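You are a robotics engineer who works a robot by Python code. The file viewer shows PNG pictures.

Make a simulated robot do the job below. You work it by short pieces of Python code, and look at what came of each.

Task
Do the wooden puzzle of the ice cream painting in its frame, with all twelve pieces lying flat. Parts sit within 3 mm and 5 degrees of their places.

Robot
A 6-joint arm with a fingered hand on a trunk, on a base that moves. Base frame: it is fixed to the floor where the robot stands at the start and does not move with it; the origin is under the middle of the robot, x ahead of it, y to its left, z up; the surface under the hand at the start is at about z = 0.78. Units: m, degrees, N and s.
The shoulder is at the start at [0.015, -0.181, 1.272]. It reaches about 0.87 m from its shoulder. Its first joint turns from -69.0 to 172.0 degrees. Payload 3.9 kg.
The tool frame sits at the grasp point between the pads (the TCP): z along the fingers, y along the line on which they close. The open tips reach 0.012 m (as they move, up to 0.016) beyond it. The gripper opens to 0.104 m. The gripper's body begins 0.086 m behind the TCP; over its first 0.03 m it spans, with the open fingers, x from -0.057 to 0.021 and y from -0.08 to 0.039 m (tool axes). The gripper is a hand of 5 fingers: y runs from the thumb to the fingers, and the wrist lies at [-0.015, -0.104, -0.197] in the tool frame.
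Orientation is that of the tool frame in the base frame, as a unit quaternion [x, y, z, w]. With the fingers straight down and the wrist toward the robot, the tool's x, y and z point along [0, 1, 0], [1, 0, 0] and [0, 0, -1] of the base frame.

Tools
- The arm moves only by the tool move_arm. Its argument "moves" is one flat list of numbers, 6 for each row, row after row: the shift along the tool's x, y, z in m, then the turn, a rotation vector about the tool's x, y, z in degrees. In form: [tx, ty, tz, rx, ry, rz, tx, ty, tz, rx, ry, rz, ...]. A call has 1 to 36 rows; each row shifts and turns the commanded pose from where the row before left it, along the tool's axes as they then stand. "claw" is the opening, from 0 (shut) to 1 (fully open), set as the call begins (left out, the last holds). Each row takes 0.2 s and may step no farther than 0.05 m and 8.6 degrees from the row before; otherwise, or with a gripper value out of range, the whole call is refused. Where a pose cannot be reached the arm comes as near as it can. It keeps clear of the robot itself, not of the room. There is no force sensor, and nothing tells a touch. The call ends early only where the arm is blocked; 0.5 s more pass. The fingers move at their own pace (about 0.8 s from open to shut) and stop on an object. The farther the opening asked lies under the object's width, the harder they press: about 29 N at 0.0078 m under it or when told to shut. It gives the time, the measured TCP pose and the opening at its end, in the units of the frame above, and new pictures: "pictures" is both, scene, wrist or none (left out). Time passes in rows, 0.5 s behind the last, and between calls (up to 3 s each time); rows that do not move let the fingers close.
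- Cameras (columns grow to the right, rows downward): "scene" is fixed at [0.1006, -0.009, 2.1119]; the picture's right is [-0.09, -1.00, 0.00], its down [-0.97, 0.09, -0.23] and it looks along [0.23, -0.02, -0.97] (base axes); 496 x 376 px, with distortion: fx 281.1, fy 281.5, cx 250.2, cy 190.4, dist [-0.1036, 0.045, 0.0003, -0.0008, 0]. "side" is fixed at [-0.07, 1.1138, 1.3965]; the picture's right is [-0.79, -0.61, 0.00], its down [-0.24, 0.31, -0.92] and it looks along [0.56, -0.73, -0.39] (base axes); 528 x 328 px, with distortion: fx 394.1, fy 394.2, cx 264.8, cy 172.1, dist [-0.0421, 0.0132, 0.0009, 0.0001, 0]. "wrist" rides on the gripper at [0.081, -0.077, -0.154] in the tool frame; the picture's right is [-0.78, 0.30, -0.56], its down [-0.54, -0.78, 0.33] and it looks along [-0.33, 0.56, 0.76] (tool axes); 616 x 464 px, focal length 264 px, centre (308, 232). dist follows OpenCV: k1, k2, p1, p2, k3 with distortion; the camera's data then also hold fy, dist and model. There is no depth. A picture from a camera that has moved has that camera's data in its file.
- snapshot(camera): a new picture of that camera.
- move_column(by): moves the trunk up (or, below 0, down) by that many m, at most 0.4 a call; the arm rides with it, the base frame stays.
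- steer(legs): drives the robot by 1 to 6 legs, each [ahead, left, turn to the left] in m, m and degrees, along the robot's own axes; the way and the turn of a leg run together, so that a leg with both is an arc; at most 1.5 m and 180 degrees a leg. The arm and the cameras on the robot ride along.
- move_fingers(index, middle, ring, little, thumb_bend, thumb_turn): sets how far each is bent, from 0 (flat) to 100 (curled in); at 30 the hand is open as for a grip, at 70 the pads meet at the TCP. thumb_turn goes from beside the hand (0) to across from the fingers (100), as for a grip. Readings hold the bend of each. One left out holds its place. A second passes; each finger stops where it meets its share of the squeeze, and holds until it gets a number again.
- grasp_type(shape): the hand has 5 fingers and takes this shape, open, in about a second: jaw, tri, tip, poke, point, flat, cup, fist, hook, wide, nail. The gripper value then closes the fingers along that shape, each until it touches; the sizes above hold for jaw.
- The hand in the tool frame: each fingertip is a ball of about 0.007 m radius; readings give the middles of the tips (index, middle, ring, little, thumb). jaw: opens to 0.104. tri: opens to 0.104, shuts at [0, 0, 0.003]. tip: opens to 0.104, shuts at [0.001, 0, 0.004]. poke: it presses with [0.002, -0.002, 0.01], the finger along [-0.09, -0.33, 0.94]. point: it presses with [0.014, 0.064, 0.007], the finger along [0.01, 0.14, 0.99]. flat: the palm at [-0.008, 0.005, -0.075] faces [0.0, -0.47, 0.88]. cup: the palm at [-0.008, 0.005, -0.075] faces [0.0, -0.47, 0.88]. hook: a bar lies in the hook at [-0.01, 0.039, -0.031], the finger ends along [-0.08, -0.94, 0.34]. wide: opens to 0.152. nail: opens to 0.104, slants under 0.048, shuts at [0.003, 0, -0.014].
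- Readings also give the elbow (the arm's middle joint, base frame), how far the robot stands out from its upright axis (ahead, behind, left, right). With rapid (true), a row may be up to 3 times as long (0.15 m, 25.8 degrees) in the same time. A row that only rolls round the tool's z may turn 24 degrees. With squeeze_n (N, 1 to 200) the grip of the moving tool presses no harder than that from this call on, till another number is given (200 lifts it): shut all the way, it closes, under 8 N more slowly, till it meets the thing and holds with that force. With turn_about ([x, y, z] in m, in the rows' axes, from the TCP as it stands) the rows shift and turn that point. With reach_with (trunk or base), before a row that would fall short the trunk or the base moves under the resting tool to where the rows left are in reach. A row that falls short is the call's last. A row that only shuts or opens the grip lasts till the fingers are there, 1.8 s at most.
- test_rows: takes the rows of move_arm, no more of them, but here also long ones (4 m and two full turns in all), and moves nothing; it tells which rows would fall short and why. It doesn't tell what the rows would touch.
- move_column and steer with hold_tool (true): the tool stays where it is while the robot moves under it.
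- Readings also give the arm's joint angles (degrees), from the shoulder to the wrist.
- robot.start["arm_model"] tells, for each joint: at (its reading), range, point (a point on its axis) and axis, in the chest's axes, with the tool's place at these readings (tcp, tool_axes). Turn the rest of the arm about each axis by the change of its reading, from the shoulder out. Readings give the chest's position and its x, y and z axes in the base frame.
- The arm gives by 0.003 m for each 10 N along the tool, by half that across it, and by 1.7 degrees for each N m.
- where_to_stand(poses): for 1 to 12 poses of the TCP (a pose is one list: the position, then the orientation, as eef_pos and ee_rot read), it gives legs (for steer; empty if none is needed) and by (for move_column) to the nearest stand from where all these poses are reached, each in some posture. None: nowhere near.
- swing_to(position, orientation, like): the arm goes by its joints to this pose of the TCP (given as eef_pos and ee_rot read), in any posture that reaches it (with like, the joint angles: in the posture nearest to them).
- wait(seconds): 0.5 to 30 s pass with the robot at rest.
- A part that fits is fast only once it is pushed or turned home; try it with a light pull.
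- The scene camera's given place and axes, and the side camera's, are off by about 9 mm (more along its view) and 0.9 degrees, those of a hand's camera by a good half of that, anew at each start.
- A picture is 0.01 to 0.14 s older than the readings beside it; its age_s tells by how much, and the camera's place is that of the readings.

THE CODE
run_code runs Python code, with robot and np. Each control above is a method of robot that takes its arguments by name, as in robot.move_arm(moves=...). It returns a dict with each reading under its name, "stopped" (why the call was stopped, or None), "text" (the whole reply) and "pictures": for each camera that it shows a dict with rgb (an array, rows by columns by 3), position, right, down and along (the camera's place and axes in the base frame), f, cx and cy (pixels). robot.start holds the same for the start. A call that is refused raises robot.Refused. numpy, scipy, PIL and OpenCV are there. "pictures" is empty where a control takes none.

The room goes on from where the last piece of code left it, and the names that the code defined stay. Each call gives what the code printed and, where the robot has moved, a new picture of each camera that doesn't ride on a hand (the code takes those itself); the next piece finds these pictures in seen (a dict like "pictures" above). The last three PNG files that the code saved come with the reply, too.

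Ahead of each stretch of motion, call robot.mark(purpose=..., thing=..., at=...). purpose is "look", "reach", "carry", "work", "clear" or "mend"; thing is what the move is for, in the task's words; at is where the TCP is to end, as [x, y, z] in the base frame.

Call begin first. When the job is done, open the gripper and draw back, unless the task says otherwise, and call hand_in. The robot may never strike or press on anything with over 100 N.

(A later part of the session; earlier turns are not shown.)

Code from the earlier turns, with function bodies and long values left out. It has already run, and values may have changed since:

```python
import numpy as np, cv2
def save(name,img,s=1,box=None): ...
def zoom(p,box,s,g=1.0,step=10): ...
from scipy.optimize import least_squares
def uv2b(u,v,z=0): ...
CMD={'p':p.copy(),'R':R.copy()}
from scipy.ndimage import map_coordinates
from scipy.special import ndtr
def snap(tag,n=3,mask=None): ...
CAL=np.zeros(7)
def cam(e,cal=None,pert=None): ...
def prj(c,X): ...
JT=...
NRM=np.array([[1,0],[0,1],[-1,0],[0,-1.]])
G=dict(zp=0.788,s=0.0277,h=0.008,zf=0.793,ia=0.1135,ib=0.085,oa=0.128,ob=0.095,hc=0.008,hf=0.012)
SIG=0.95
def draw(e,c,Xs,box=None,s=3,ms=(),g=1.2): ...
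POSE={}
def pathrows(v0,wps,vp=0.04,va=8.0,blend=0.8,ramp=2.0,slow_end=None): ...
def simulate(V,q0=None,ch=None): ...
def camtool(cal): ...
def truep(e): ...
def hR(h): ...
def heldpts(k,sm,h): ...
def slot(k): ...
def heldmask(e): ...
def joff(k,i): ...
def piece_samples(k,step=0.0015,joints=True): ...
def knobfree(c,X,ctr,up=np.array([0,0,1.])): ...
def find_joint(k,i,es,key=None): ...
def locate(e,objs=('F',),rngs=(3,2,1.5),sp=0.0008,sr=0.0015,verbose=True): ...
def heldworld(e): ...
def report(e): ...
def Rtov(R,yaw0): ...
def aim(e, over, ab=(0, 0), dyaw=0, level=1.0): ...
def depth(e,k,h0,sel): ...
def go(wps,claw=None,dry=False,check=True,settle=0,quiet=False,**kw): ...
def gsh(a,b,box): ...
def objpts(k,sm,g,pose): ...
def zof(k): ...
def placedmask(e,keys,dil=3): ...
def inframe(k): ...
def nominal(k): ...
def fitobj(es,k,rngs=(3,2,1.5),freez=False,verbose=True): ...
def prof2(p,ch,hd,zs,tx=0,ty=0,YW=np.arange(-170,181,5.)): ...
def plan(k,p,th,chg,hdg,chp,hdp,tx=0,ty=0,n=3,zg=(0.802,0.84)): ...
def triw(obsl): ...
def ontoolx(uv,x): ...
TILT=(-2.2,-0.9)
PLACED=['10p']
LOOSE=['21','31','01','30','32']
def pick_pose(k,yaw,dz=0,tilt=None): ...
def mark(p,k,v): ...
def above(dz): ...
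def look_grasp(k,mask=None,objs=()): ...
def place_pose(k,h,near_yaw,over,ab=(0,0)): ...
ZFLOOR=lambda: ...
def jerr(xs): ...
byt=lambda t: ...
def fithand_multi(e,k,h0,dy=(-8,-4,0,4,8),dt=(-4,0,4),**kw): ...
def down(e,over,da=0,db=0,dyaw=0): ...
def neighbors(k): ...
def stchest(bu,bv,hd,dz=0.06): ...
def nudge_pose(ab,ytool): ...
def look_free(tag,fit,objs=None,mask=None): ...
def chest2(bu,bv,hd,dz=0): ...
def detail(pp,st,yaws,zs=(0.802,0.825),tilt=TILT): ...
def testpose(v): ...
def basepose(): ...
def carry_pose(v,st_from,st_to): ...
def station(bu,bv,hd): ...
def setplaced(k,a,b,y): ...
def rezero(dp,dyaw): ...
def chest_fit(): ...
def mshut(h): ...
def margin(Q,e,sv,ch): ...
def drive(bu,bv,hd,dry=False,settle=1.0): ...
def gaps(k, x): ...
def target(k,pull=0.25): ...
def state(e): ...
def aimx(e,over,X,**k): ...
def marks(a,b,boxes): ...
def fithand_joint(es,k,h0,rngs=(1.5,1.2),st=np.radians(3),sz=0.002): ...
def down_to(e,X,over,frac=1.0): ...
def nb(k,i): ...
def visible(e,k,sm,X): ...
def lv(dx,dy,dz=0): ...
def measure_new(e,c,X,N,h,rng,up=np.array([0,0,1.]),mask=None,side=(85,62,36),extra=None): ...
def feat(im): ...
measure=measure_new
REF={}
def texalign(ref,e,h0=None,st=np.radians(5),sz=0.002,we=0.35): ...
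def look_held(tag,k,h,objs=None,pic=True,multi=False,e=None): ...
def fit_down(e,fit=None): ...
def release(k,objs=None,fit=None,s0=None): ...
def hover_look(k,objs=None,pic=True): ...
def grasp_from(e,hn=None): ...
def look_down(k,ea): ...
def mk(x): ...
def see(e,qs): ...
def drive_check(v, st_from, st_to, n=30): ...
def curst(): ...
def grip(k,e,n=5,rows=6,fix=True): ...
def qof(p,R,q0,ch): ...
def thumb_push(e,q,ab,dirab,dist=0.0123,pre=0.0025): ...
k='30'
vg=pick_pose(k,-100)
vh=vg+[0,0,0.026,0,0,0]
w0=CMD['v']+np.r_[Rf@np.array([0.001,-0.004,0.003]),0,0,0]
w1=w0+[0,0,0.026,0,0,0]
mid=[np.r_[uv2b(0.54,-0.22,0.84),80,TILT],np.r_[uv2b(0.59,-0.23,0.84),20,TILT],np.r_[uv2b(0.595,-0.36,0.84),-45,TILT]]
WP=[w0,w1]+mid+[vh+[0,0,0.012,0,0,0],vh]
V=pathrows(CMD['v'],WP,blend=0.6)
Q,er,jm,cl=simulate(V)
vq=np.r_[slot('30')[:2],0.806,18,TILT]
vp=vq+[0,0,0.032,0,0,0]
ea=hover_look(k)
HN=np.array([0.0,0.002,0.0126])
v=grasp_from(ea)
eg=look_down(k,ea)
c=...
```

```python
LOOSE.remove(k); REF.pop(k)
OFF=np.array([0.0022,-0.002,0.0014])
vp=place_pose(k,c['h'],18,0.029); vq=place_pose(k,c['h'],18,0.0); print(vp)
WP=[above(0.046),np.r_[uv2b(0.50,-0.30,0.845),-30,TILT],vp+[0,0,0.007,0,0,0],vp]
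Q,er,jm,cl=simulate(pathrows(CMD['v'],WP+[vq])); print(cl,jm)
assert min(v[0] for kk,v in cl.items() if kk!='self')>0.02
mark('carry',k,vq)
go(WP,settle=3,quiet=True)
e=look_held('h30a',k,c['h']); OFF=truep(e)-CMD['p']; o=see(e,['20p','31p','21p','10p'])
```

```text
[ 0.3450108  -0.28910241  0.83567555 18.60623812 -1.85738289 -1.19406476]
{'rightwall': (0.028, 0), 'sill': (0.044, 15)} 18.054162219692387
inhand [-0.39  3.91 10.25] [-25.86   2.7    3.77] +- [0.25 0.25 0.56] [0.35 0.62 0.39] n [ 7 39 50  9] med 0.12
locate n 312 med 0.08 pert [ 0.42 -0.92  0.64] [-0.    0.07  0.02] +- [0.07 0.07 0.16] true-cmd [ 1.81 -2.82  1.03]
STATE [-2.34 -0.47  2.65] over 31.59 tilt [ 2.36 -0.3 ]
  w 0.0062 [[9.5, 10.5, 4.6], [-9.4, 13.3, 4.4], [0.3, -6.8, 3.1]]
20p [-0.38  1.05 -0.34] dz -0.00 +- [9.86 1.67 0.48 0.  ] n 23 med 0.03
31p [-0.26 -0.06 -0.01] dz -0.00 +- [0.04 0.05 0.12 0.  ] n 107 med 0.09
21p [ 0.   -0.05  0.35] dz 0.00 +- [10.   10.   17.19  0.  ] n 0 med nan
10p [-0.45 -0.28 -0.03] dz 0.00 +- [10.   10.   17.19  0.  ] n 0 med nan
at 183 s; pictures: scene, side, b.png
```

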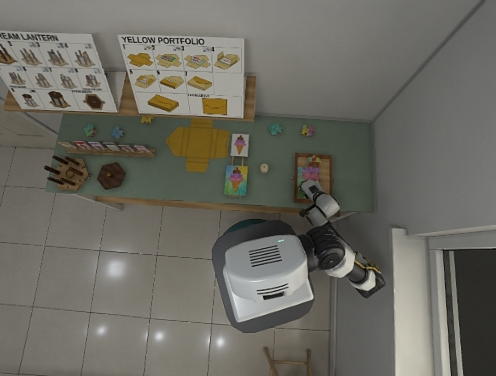

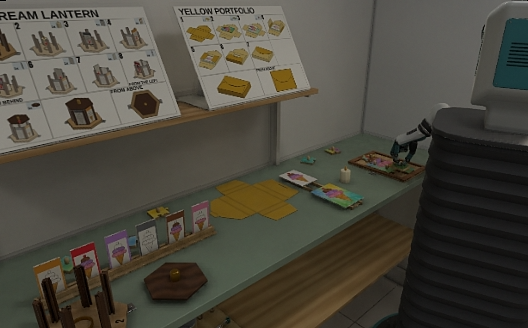

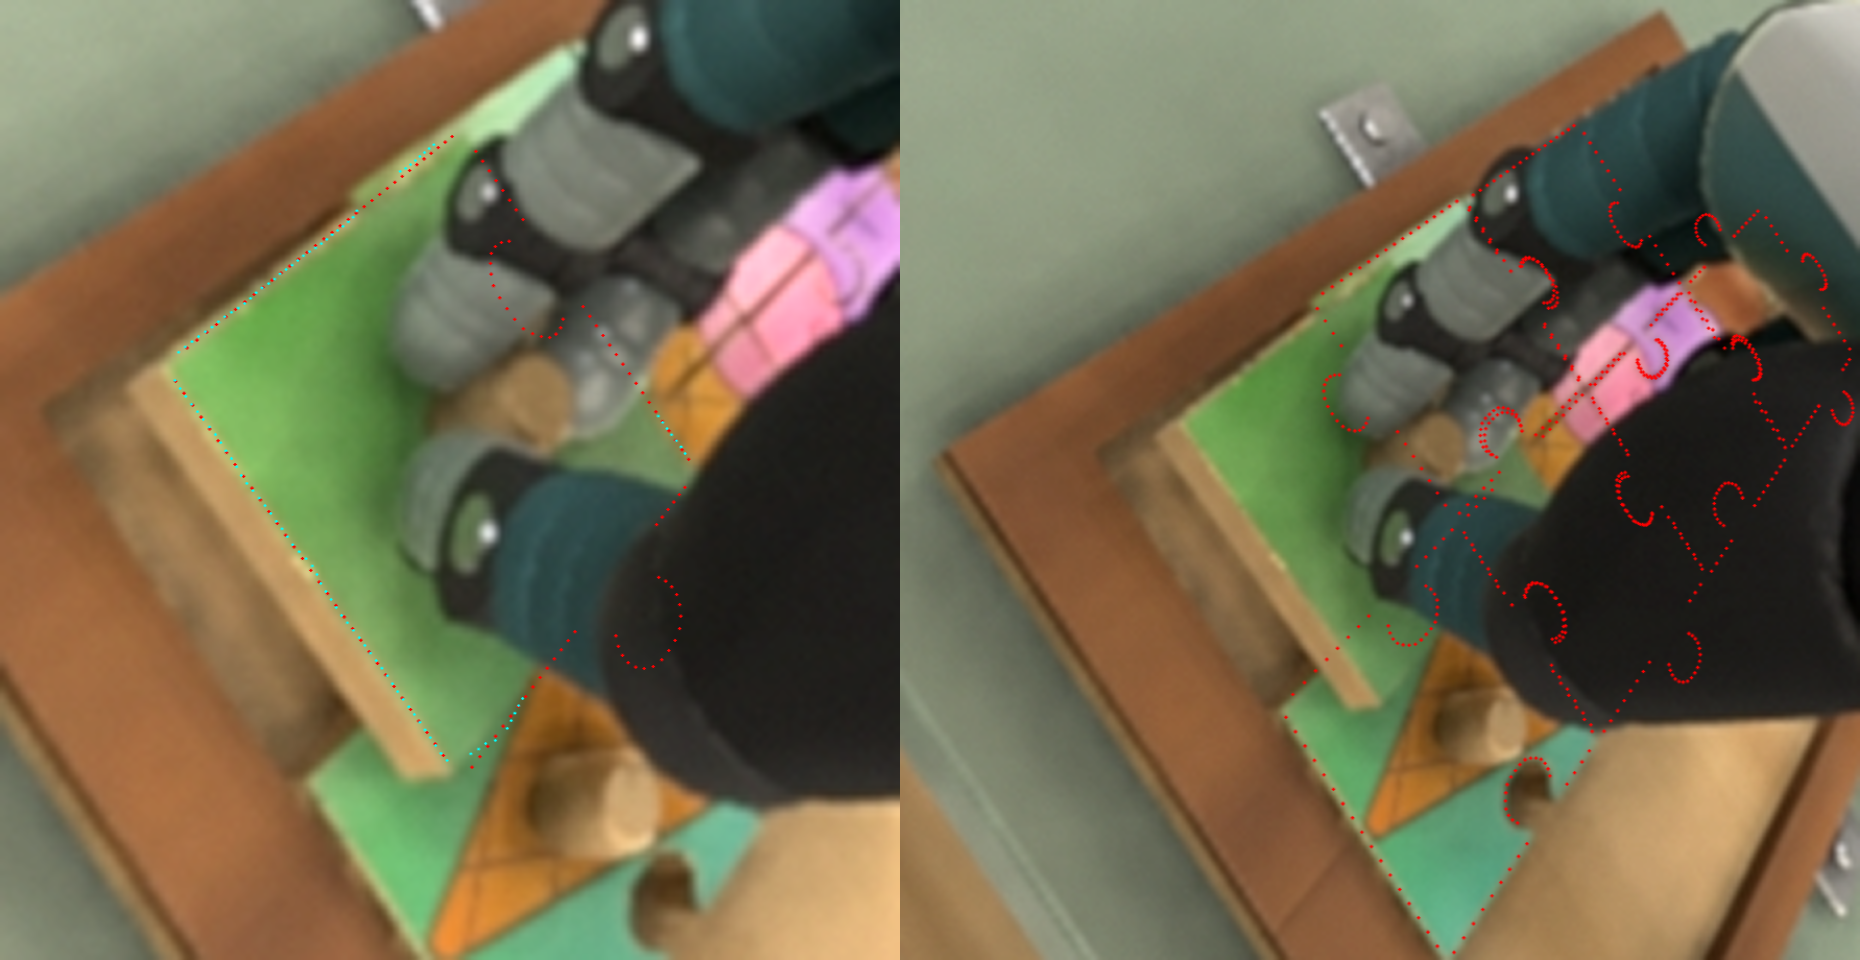

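```python
im=e['im'].clip(0,255).astype(np.uint8); imc=c['im'].clip(0,255).astype(np.uint8)
save('b.png',np.hstack([zoom(imc,(240,230,345,352),9,2.2,10),zoom(im,(240,230,345,352),9,1.5,10)]))
```

```text
at 183 s; pictures: b.png
```

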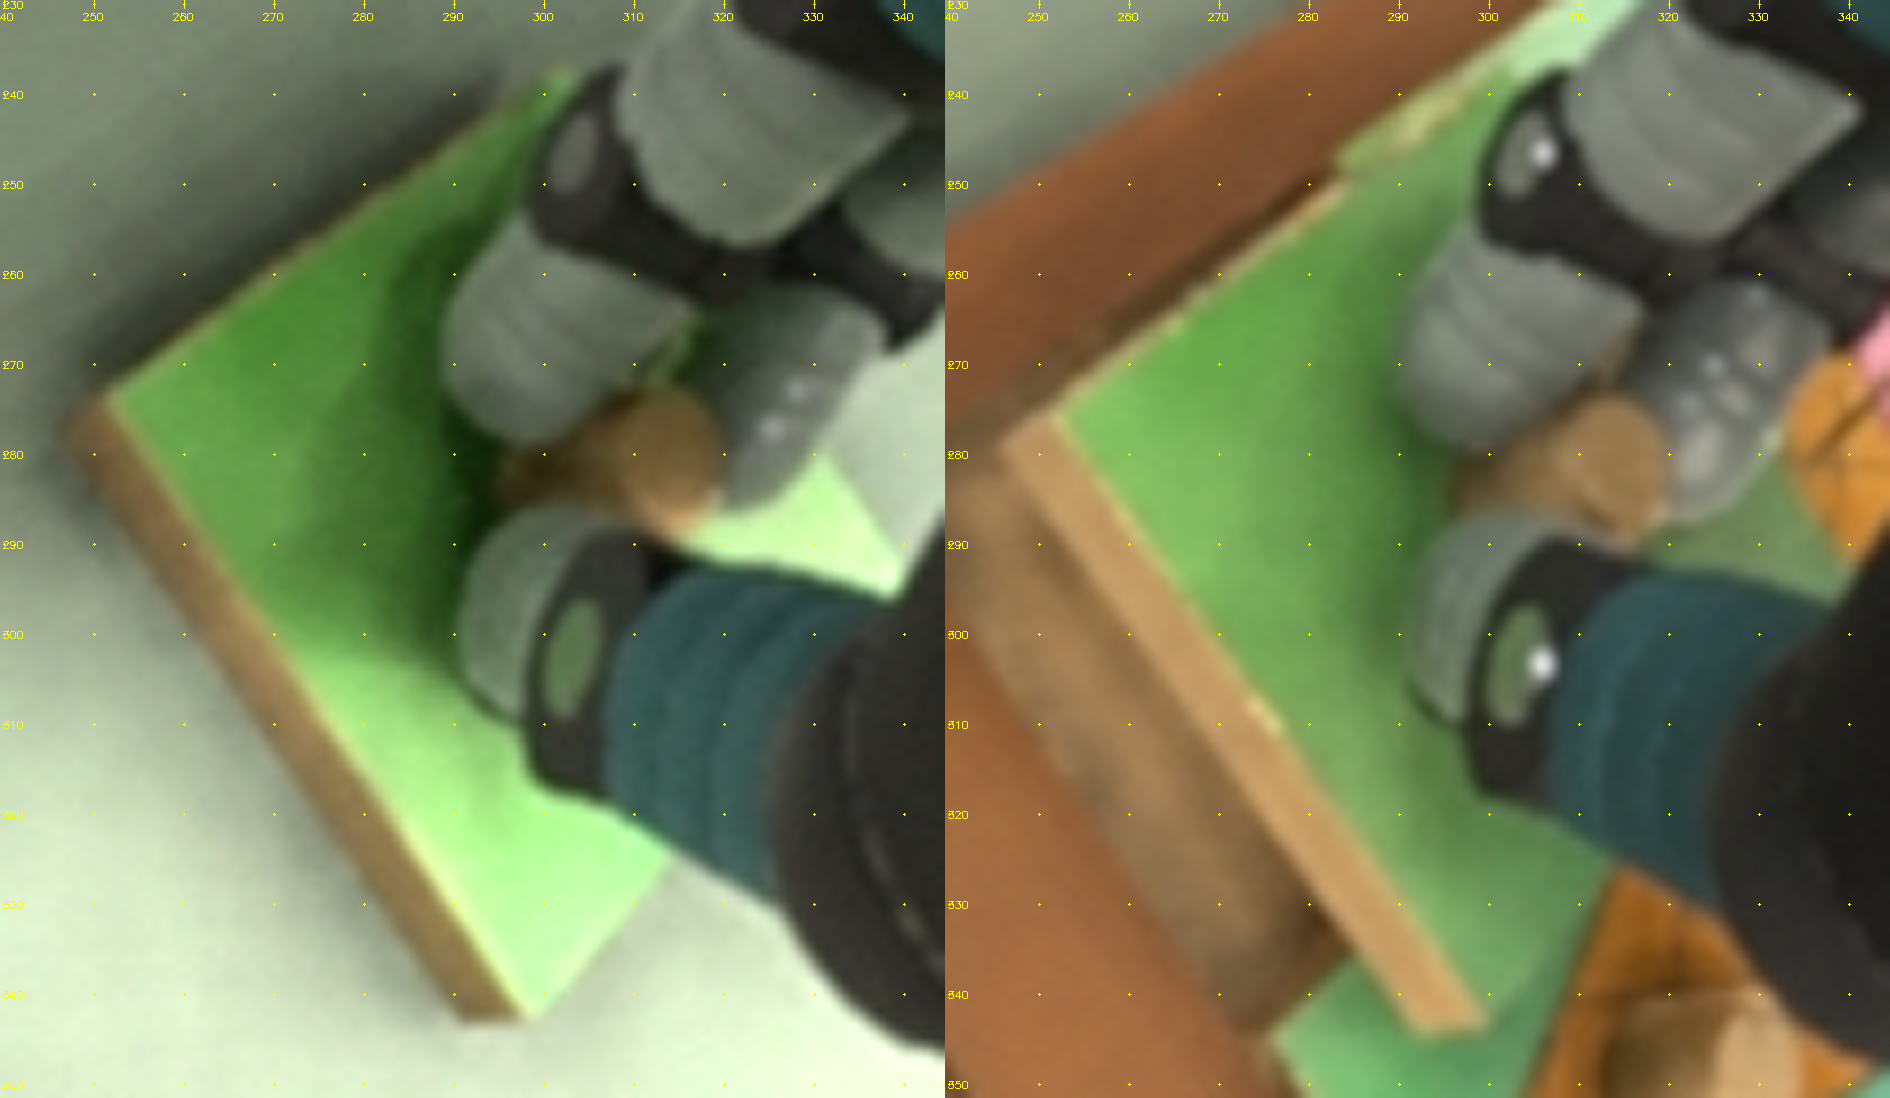

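```python
def edge2(e,u,n,rng,mask):
    t=np.c_[n[:,1],-n[:,0]]; ds=np.arange(-rng,rng+.01,0.1); s=np.arange(-rng-1.5,rng+1.51,0.5); a=ndtr((s[None]-ds[:,None])/SIG); Bm=np.stack([1-a,a],-1); Pi=np.linalg.pinv(Bm)
    out=np.zeros((len(u),2)); ok=np.zeros(len(u),bool); wt=np.zeros(len(u))
    for j in range(len(u)):
        if not(5<u[j,0]<610 and 5<u[j,1]<458) or mask[int(u[j,1]),int(u[j,0])]: continue
        pts=u[j]+s[:,None,None]*n[j]+np.array([-.8,0,.8])[None,:,None]*t[j]
        pr=np.stack([map_coordinates(e['im'][...,ch],[pts[...,1],pts[...,0]],order=1,mode='nearest').mean(1) for ch in range(3)],-1)
        co=Pi@pr; r=((Bm@co-pr)**2).sum((1,2)); i=r.argmin()
        if i==0 or i==len(ds)-1: continue
        con=np.linalg.norm(co[i,0]-co[i,1]); rms=np.sqrt(r[i]/len(s))
        if con<20: continue
        out[j]=u[j]+(ds[i]+0.05*(r[i-1]-r[i+1])/(r[i-1]-2*r[i]+r[i+1]+1e-9))*n[j]; ok[j]=True; wt[j]=1/np.sqrt(0.22**2+(2.5*rms/con)**2)
    return dict(u=out[ok],n=n[ok],wt=wt[ok],ok=ok)
def lowedges(k,h):
    ct=camtool(CAL); R=hR(h); cp=R.T@(ct[0]-h[:3]); s=G['s']; vis=[(cp[:2]@NRM[i]-s)/np.linalg.norm(cp) for i in range(4)]; X=[];T=[]
    for i in range(4):
        N=NRM[i];Tt=np.array([-N[1],N[0]])
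        if vis[i]>0.25:
            for t in np.arange(-0.024,0.0241,0.0015):
                if JT[k][i] and abs(t-(joff(k,i) or 0))<(0.013 if JT[k][i]>0 else 0.006): continue
                X.append([*(N*s+Tt*t),-G['h']]);T.append([*Tt,0])
        j=(i+1)%4
        if max(vis[i],vis[j])>0.25 and min(vis[i],vis[j])<-0.03:
            for z in np.arange(0.002,0.0061,0.001): X.append([*((NRM[i]+NRM[j])*(s-0.00005)),-z]);T.append([0,0,1])
    return np.array(X).reshape(-1,3),np.array(T).reshape(-1,3)
def fithand2(e,k,h0,hp,rngs=(2,1.3,1.0),st=np.radians(2.5),sz=0.0006,low=True,verbose=True,skip=()):
    ct=camtool(CAL); h=h0.copy(); sm=piece_samples(k,0.001); sm=sm[~np.isin(sm[:,0],skip)]; P=lambda v,X:prj(ct,X@hR(v).T+v[:3]); rb=lambda x:np.sign(x)*np.sqrt(np.log1p(x*x))
    for rng in rngs:
        X,N,up=heldpts(k,sm,h); m=measure(e,ct,X,N,G['h'],rng,up=up); s2=sm[m['ok']]
        XL,TL=lowedges(k,h); u=P(h,XL); t=P(h,XL+TL*1e-3)-u; t/=np.linalg.norm(t,axis=1)[:,None]; ml=edge2(e,u,np.c_[-t[:,1],t[:,0]],rng,e['mask']); XL=XL[ml['ok']]
        dl=lambda v:((P(v,XL)-ml['u'])*ml['n']).sum(1); dt=lambda v:((prj(ct,heldpts(k,s2,v)[0])-m['u'])*m['n']).sum(1)
        def rr(v): return np.r_[rb(dt(v)*m['wt']*0.6),rb(dl(v)*ml['wt']*0.6*low),(v[2]-hp[2])/sz,(v[4:]-hp[4:])/st,(v[:2]-hp[:2])/0.0015,(v[3]-hp[3])/0.3]
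        sol=least_squares(rr,h,x_scale=[1e-3]*3+[0.02]*3); h=sol.x
    sd=np.sqrt(np.diag(np.linalg.pinv(sol.jac.T@sol.jac)))
    if verbose: print('inhand2',(h[:3]*1e3).round(2),np.degrees(h[3:]).round(2),'+-',(sd[:3]*1e3).round(2),np.degrees(sd[3:]).round(2),'n',np.bincount(s2[:,0].astype(int),minlength=4),len(XL),'med %.2f low %.2f'%(np.median(np.abs(dt(h))),np.median(np.abs(dl(h)))))
    e['h']=h; e['hk']=k; e['hm']=m; e['hs']=s2; e['ml']=ml; e['XL']=XL; return h
def drawhand2(e,s=6,box=(225,215,375,375),g=1.4):
    h=e['h']; XL=lowedges(e['hk'],h)[0]
    return draw(e,camtool(CAL),[heldpts(e['hk'],piece_samples(e['hk']),h)[0],XL@hR(h).T+h[:3]],box,s,[e['hm']]+([e['ml']] if 'ml' in e else []),g)
hc=c['h'].copy(); c2=dict(c); fithand2(c2,k,hc,hc,sz=0.002)
h0=hc.copy(); h0[3]+=np.radians(1.2)
for sk in ((3,),()): fithand2(e,k,h0,hc,skip=sk)
s=state(e); print(s)
save('b.png',np.hstack([drawhand2(c2,8,(240,230,350,352),2.0),drawhand2(e,8,(240,230,350,352))]))
```

```text
inhand2 [-1.37  5.09 13.42] [-27.98   0.86   2.32] +- [0.11 0.11 0.3 ] [0.19 0.42 0.33] n [ 7 45 47 10] 33 med 0.10 low 0.50
inhand2 [-0.88  4.38 14.11] [-25.87   4.67   7.44] +- [0.17 0.18 0.52] [0.31 0.51 0.48] n [ 0 40 50  0] 38 med 0.14 low 0.08
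inhand2 [-1.18  4.8  12.43] [-26.29   1.19   3.71] +- [0.17 0.13 0.34] [0.34 0.58 0.38] n [ 7 37 50  7] 24 med 0.13 low 0.90
(array([-0.98679509, -0.93144291,  2.17515446]), np.float64(29.45898481656972), array([1.58557589, 0.9965775 ]))
at 183 s; pictures: b.png
```

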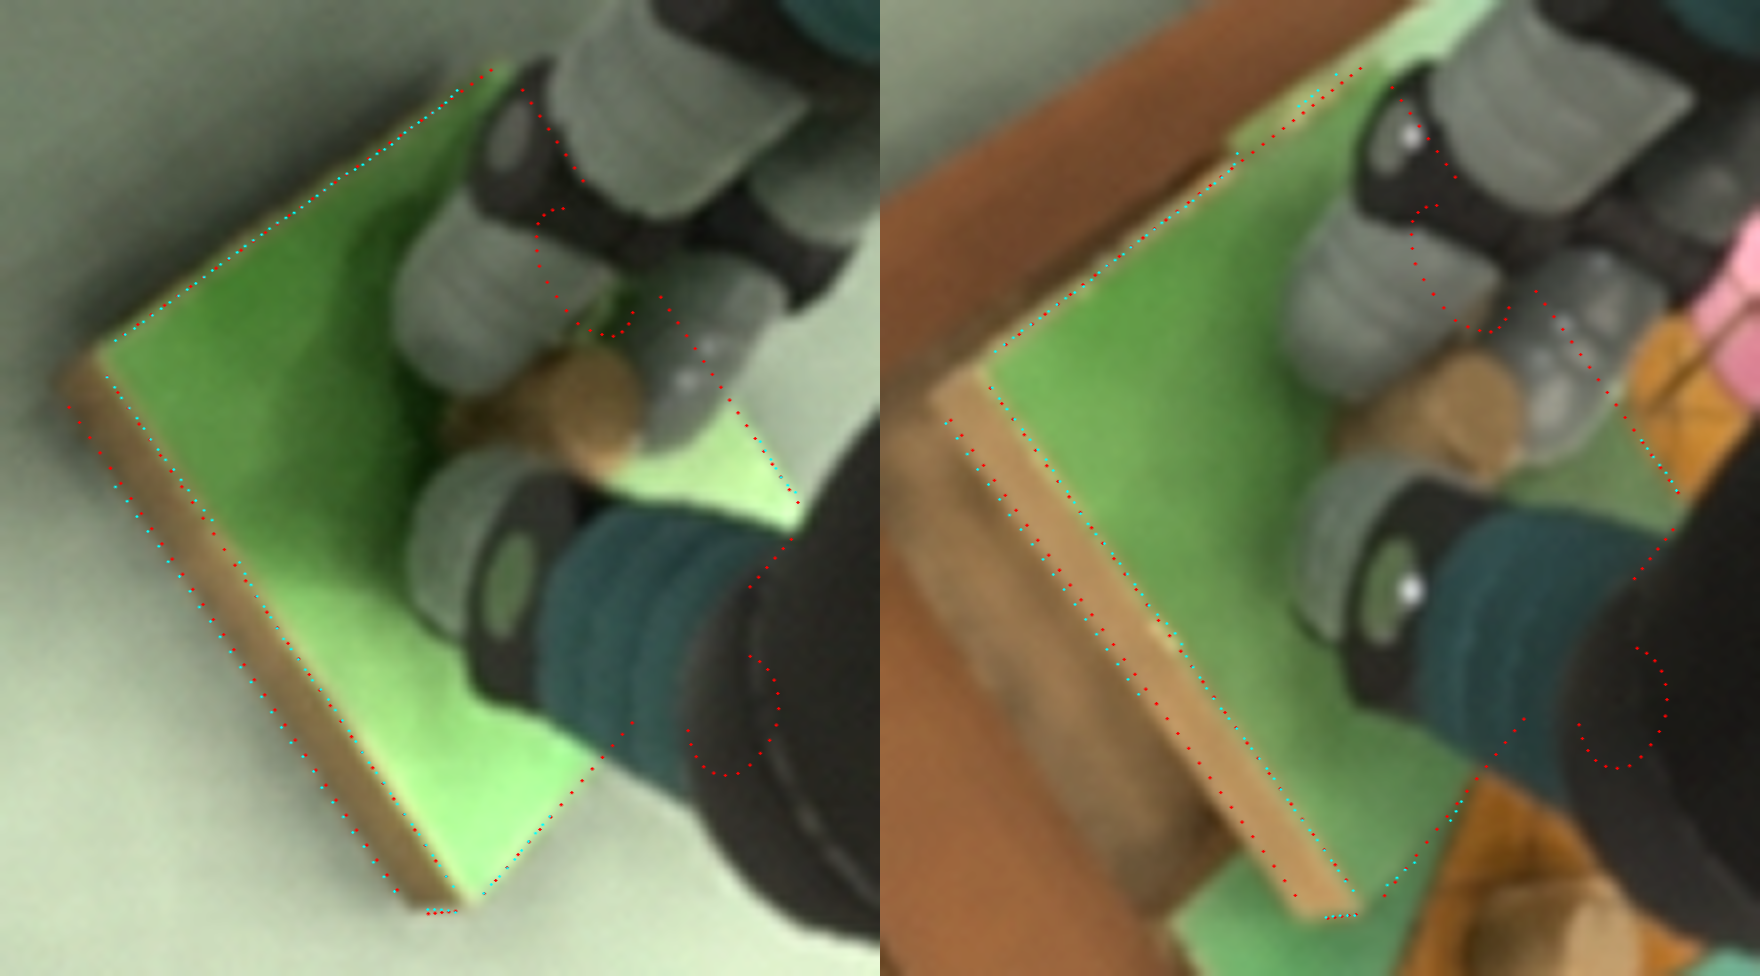

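```python
_low=lowedges
def lowedges(k,h):
    X,T=_low(k,h); m=T[:,2]==1; return X[m],T[m]
def look_held(tag,k,h,objs=None,pic=True,e=None,hp=None,skip=(),sz=0.0005,st=np.radians(1.5)):
    if e is None: e=snap(tag,mask=mshut(h))
    e['placed']=list(PLACED); hp=(HREF[k] if hp is None else hp).copy(); hp[3]=h[3]; best=None
    for dy in (0,-2.5,2.5,-6,6):
        h0=h.copy(); h0[3]+=np.radians(dy); x=dict(e)
        try: hh=fithand2(x,k,h0,hp,rngs=(2.2,1.4,1.0),verbose=False,skip=skip,sz=sz,st=st)
        except Exception as ex: continue
        d=((prj(camtool(CAL),heldpts(k,x['hs'],hh)[0])-x['hm']['u'])*x['hm']['n']).sum(1); sc=(x['hm']['wt']*np.exp(-d*d/0.3)).sum()
        if best is None or sc>best[0]*1.03: best=(sc,hh)
    fithand2(e,k,best[1],hp,rngs=(1.2,1.0),skip=skip,sz=sz,st=st)
    if k in REF: texalign(REF[k],e,sz=0.001)
    e['maskF']=e['mask']|heldmask(e); e['pert'][:3]=0.5*(e['pe']-[0,0,0.0007]-e['p'])
    if objs!=():
        locate(e,['F']+[o for o in LOOSE if o!=k] if objs is None else objs); s=state(e); print('STATE',s[0].round(2),'over %.2f'%s[1],'tilt',s[2].round(2))
    print('  w',e['w'],(e['tips'][[0,1,4]]*1e3).round(1).tolist())
    if pic:
        nb_=[objpts(q,piece_samples(q[:2],0.003),G,POSE[q])[0] for q in PLACED] if objs!=() else []
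        save('b.png',np.hstack([drawhand2(e),cv2.resize(draw(e,cam(e),nb_,(185,175,415,405),4,g=1.3),(960,960))]))
    return e
HREF={k:c['h'].copy()}
e=look_held('h30a',k,e['h'],e=e,pic=False)
setplaced('31p',0.0,0.05,-0.05); setplaced('20p',-0.38,0.75,-0.1)
X=target(k)
v1=aimx(e,0.017,X,level=0.5); v2=aimx(e,0.0105,X,level=0.5)
go([v1,v2],settle=3,vp=0.012,va=4,quiet=True)
e=look_held('h30b',k,e['h'])
```

```text
inhand2 [-1.13  4.91 12.35] [-26.26   1.54   3.36] +- [0.14 0.12 0.29] [0.26 0.46 0.33] n [ 7 40 50  8] 5 med 0.10 low 0.14
locate n 312 med 0.08 pert [ 0.42 -0.92  0.64] [-0.    0.07  0.02] +- [0.07 0.07 0.16] true-cmd [ 1.81 -2.82  1.03]
STATE [-0.9  -0.77  2.22] over 29.54 tilt [1.44 0.52]
  w 0.0062 [[9.5, 10.5, 4.6], [-9.4, 13.3, 4.4], [0.3, -6.8, 3.1]]
target [-0.08  0.26  0.11] min gap 0.22
t 184.6 stop None p [0.3476, -0.2908, 0.8196] uv [ 0.3912 -0.2288  0.8196] yaw 16.9 z [ 0.046 -0.012 -0.999] w 0.0062 q [-41.1, 26.8, 0.0, 123.0, 10.2, -40.8, 12.9] trunk [-0.432, 0.026] base [0.0426, -0.0359, 10.5]
  meas-cmd mm [ 2.  -2.7  3. ] deg [-0.18  0.24  0.34]
inhand2 [-1.48  5.11 12.98] [-26.01   0.87   1.4 ] +- [0.13 0.13 0.31] [0.25 0.5  0.4 ] n [ 6 45 49 11] 5 med 0.16 low 0.44
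locate n 306 med 0.10 pert [-0.14  0.85  0.34] [0.04 0.   0.05] +- [0.08 0.05 0.15] true-cmd [ 2.73 -3.36  2.46]
STATE [ 1.41 -0.41  0.25] over 11.29 tilt [-1.13  0.11]
  w 0.0062 [[9.5, 10.5, 4.6], [-9.4, 13.3, 4.4], [0.3, -6.8, 3.1]]
at 185 s; pictures: scene, side, b.png
```

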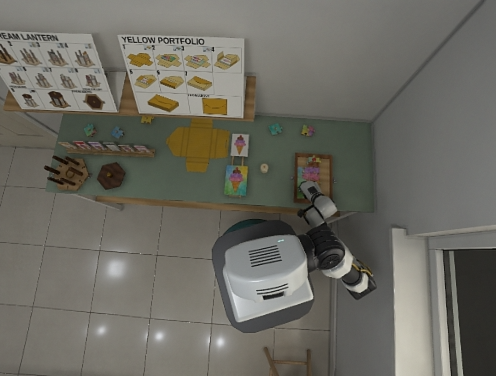

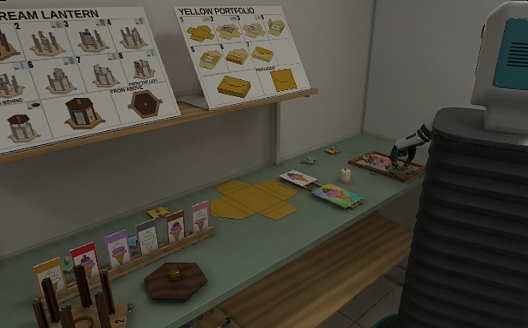

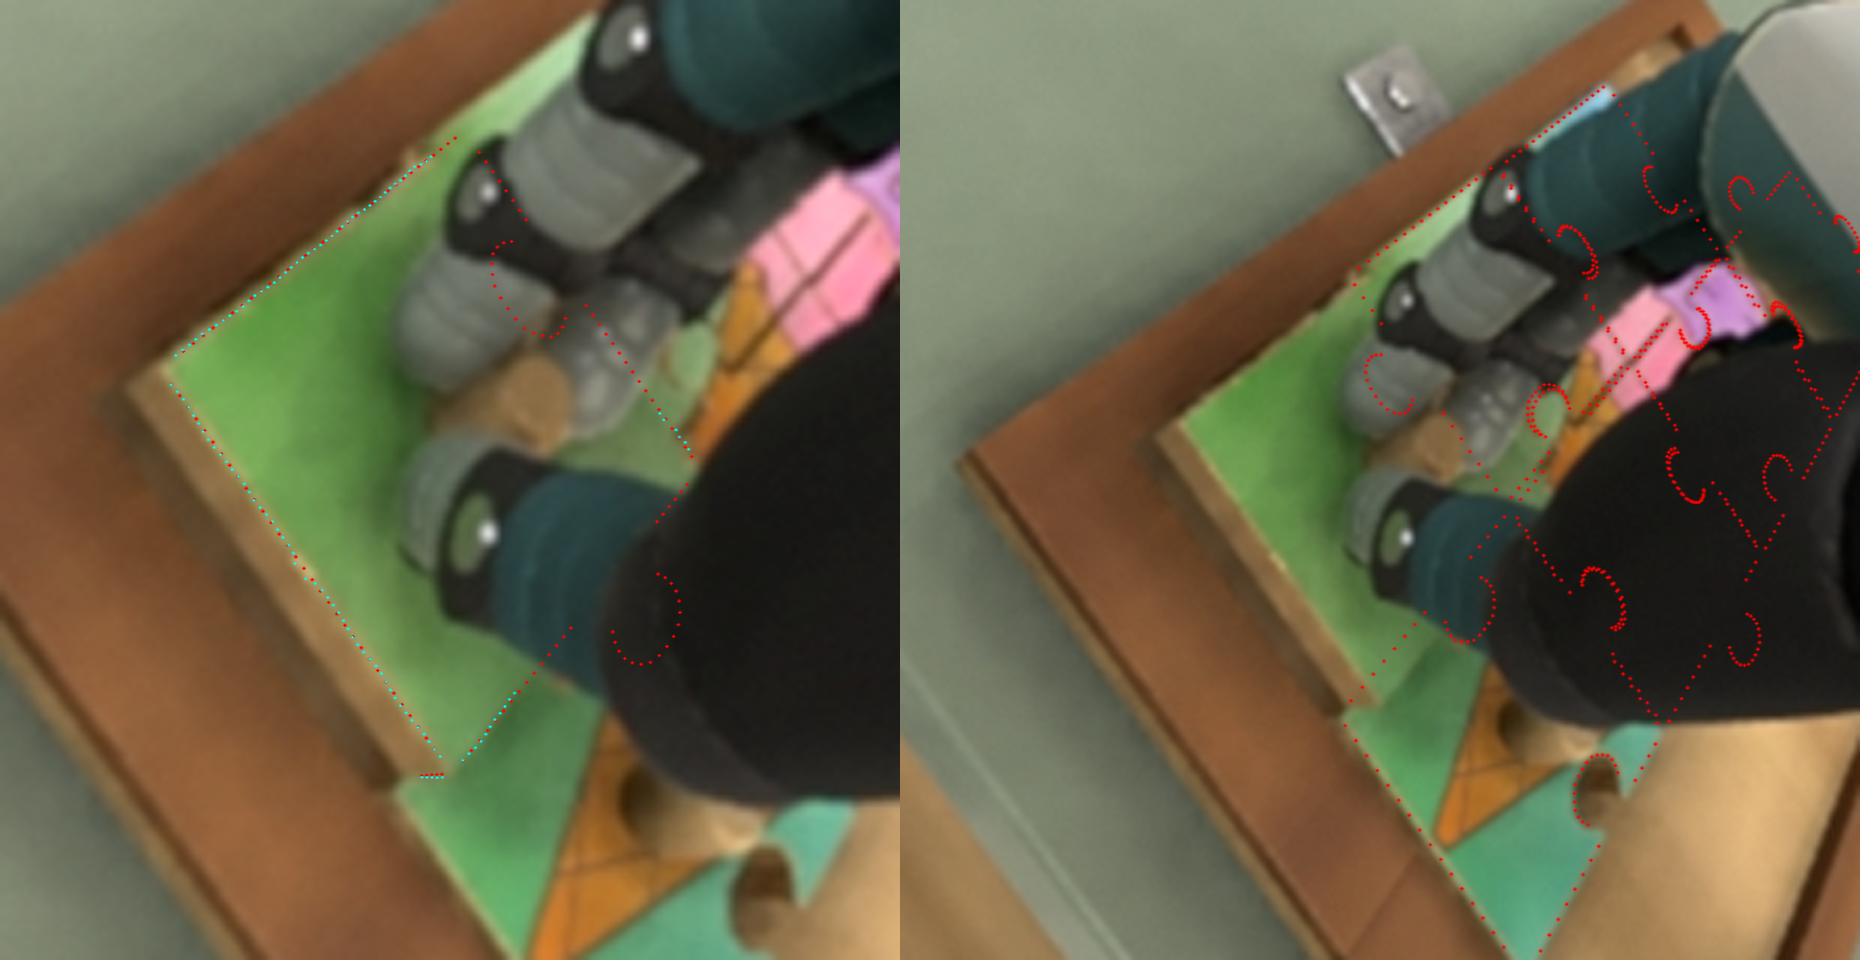

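```python
X1=np.array([-0.2,0.4,0.0])
v=down_to(e,X1,0.0093,0.92)
go([v],settle=4,vp=0.002,ramp=0.5,quiet=True)
e=look_held('h30c',k,e['h'])
```

```text
inhand2 [-1.41  4.91 13.05] [-26.07   1.28   1.63] +- [0.13 0.12 0.3 ] [0.23 0.46 0.34] n [ 5 46 50 11] 3 med 0.11 low 0.32
locate n 298 med 0.10 pert [ 0.66 -0.45  0.15] [-0.03  0.01 -0.02] +- [0.08 0.05 0.16] true-cmd [ 2.25 -3.03  1.84]
STATE [-0.84  0.56  0.18] over 8.61 tilt [-0.79 -0.09]
  w 0.0062 [[9.5, 10.5, 4.6], [-9.4, 13.3, 4.4], [0.3, -6.8, 3.1]]
at 186 s; pictures: scene, side, b.png
```

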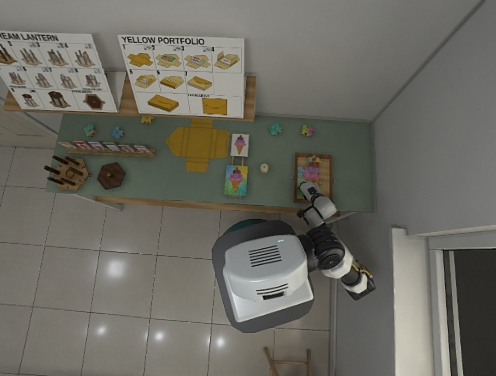

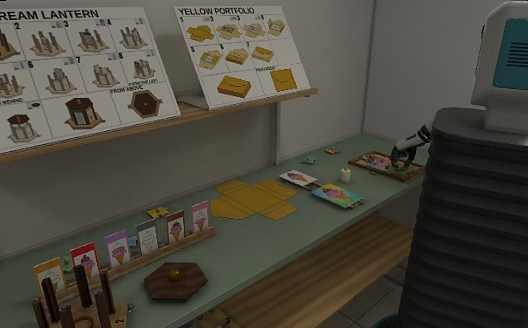

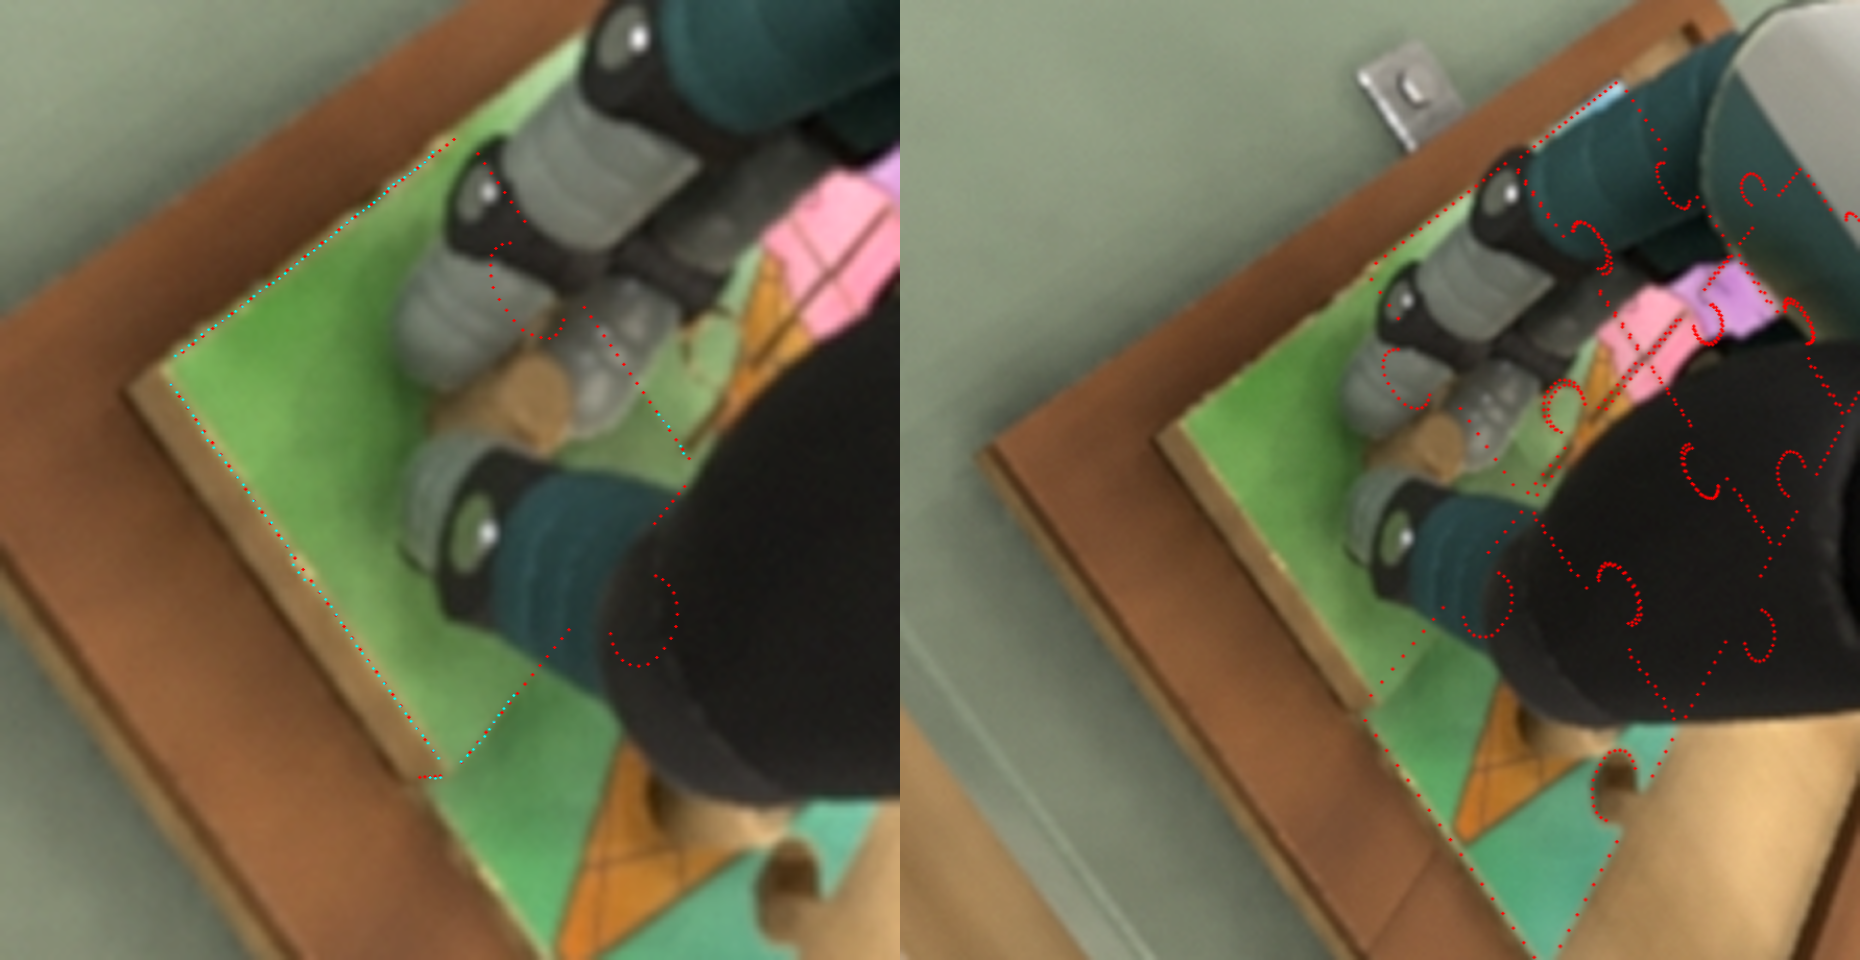

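```python
v=down_to(e,np.array([-0.1,0.35,0.05]),0.0058,0.8); vm=v.copy(); vm[2]=CMD['v'][2]
go([vm,vm,v],settle=3,vp=0.0015,blend=0.2,ramp=0.5,quiet=True)
e=look_held('h30d',k,e['h'])
```

```text
t 187.2 stop None p [0.3464, -0.2911, 0.8134] uv [ 0.3901 -0.2293  0.8134] yaw 16.9 z [ 0.046 -0.012 -0.999] w 0.0049 q [-40.8, 25.5, 0.0, 122.2, 10.3, -40.4, 11.5] trunk [-0.432, 0.026] base [0.0427, -0.0359, 10.5]
  meas-cmd mm [ 1.6 -3.7  1.6] deg [-0.18  0.24  0.68]
inhand2 [-1.45  4.87 12.94] [-25.92   0.39   0.66] +- [0.13 0.14 0.33] [0.22 0.46 0.44] n [ 3 45 50 11] 2 med 0.09 low 0.43
locate n 295 med 0.11 pert [-1.16 -2.51 -0.11] [-0.08  0.06 -0.03] +- [0.08 0.05 0.15] true-cmd [ 1.82 -2.6   1.54]
STATE [-0.58  0.65  0.33] over 5.62 tilt [-2.06  0.28]
  w 0.0049 [[9.5, 10.5, 4.6], [-9.4, 13.3, 4.4], [-1.3, -6.9, 3.6]]
at 187 s; pictures: scene, side, b.png
```

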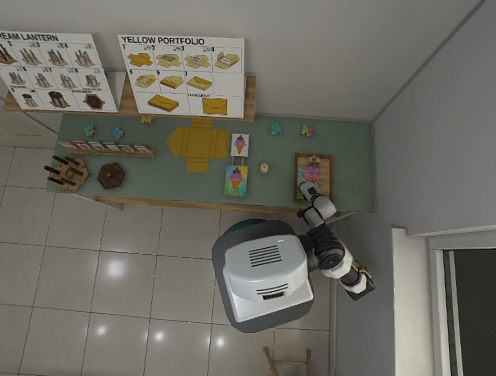

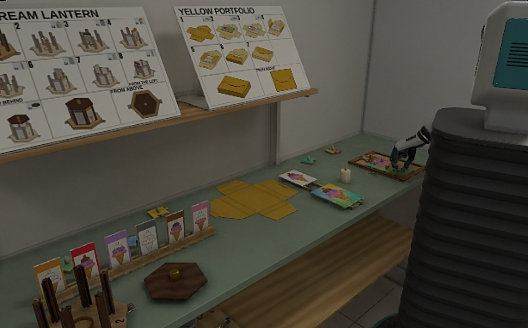

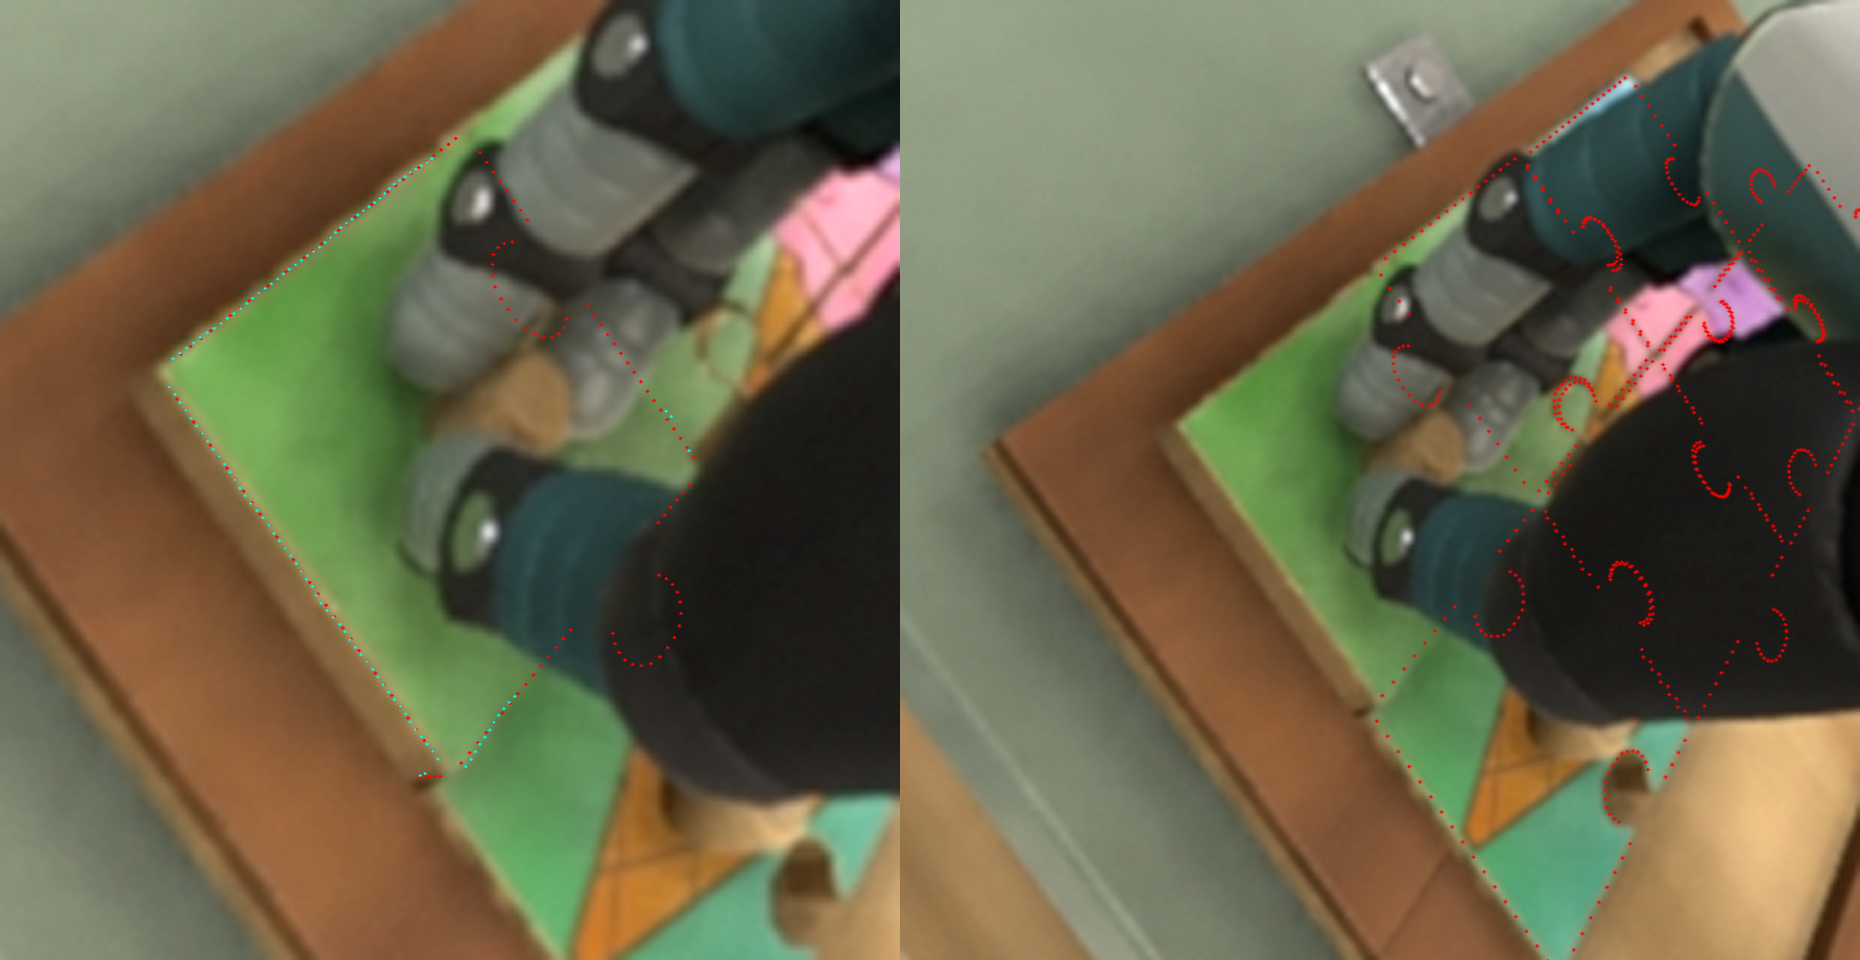

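```python
X2=np.array([0.3,0.1,0.0])
v1=aimx(e,0.0056,X2,level=0.6); v2=v1-[0,0,0.0056,0,0,0]
go([v1,v1,v2],settle=3,vp=0.002,va=1.0,blend=0.2,ramp=1.0,quiet=True)
e=look_held('h30e',k,e['h']); o=fit_down(e,['31p','20p'])
```

```text
inhand2 [-1.57  4.94 13.77] [-25.43   1.03   2.2 ] +- [0.15 0.21 0.4 ] [0.22 0.47 0.66] n [ 7 47 50 11] 0 med 0.13 low nan
locate n 303 med 0.09 pert [-0.42  0.2   0.18] [-0.04  0.02 -0.01] +- [0.08 0.05 0.15] true-cmd [ 1.53 -2.98  0.63]
STATE [ 0.14 -0.53  0.11] over -1.73 tilt [0.72 0.39]
  w 0.0062 [[9.5, 10.5, 4.6], [-9.4, 13.3, 4.4], [-0.9, -6.7, 1.9]]
30p [-0.47 -0.28  0.33] dz -0.00 +- [0.04 0.05 0.13 0.  ] n 96 med 0.11
31p [-0.19 -0.31  0.38] dz -0.00 +- [0.04 0.06 0.15 0.  ] n 85 med 0.09
20p [-0.38  0.2   1.28] dz 0.00 +- [9.9  1.43 1.98 0.  ] n 8 med 0.04
at 189 s; pictures: scene, side, b.png
```

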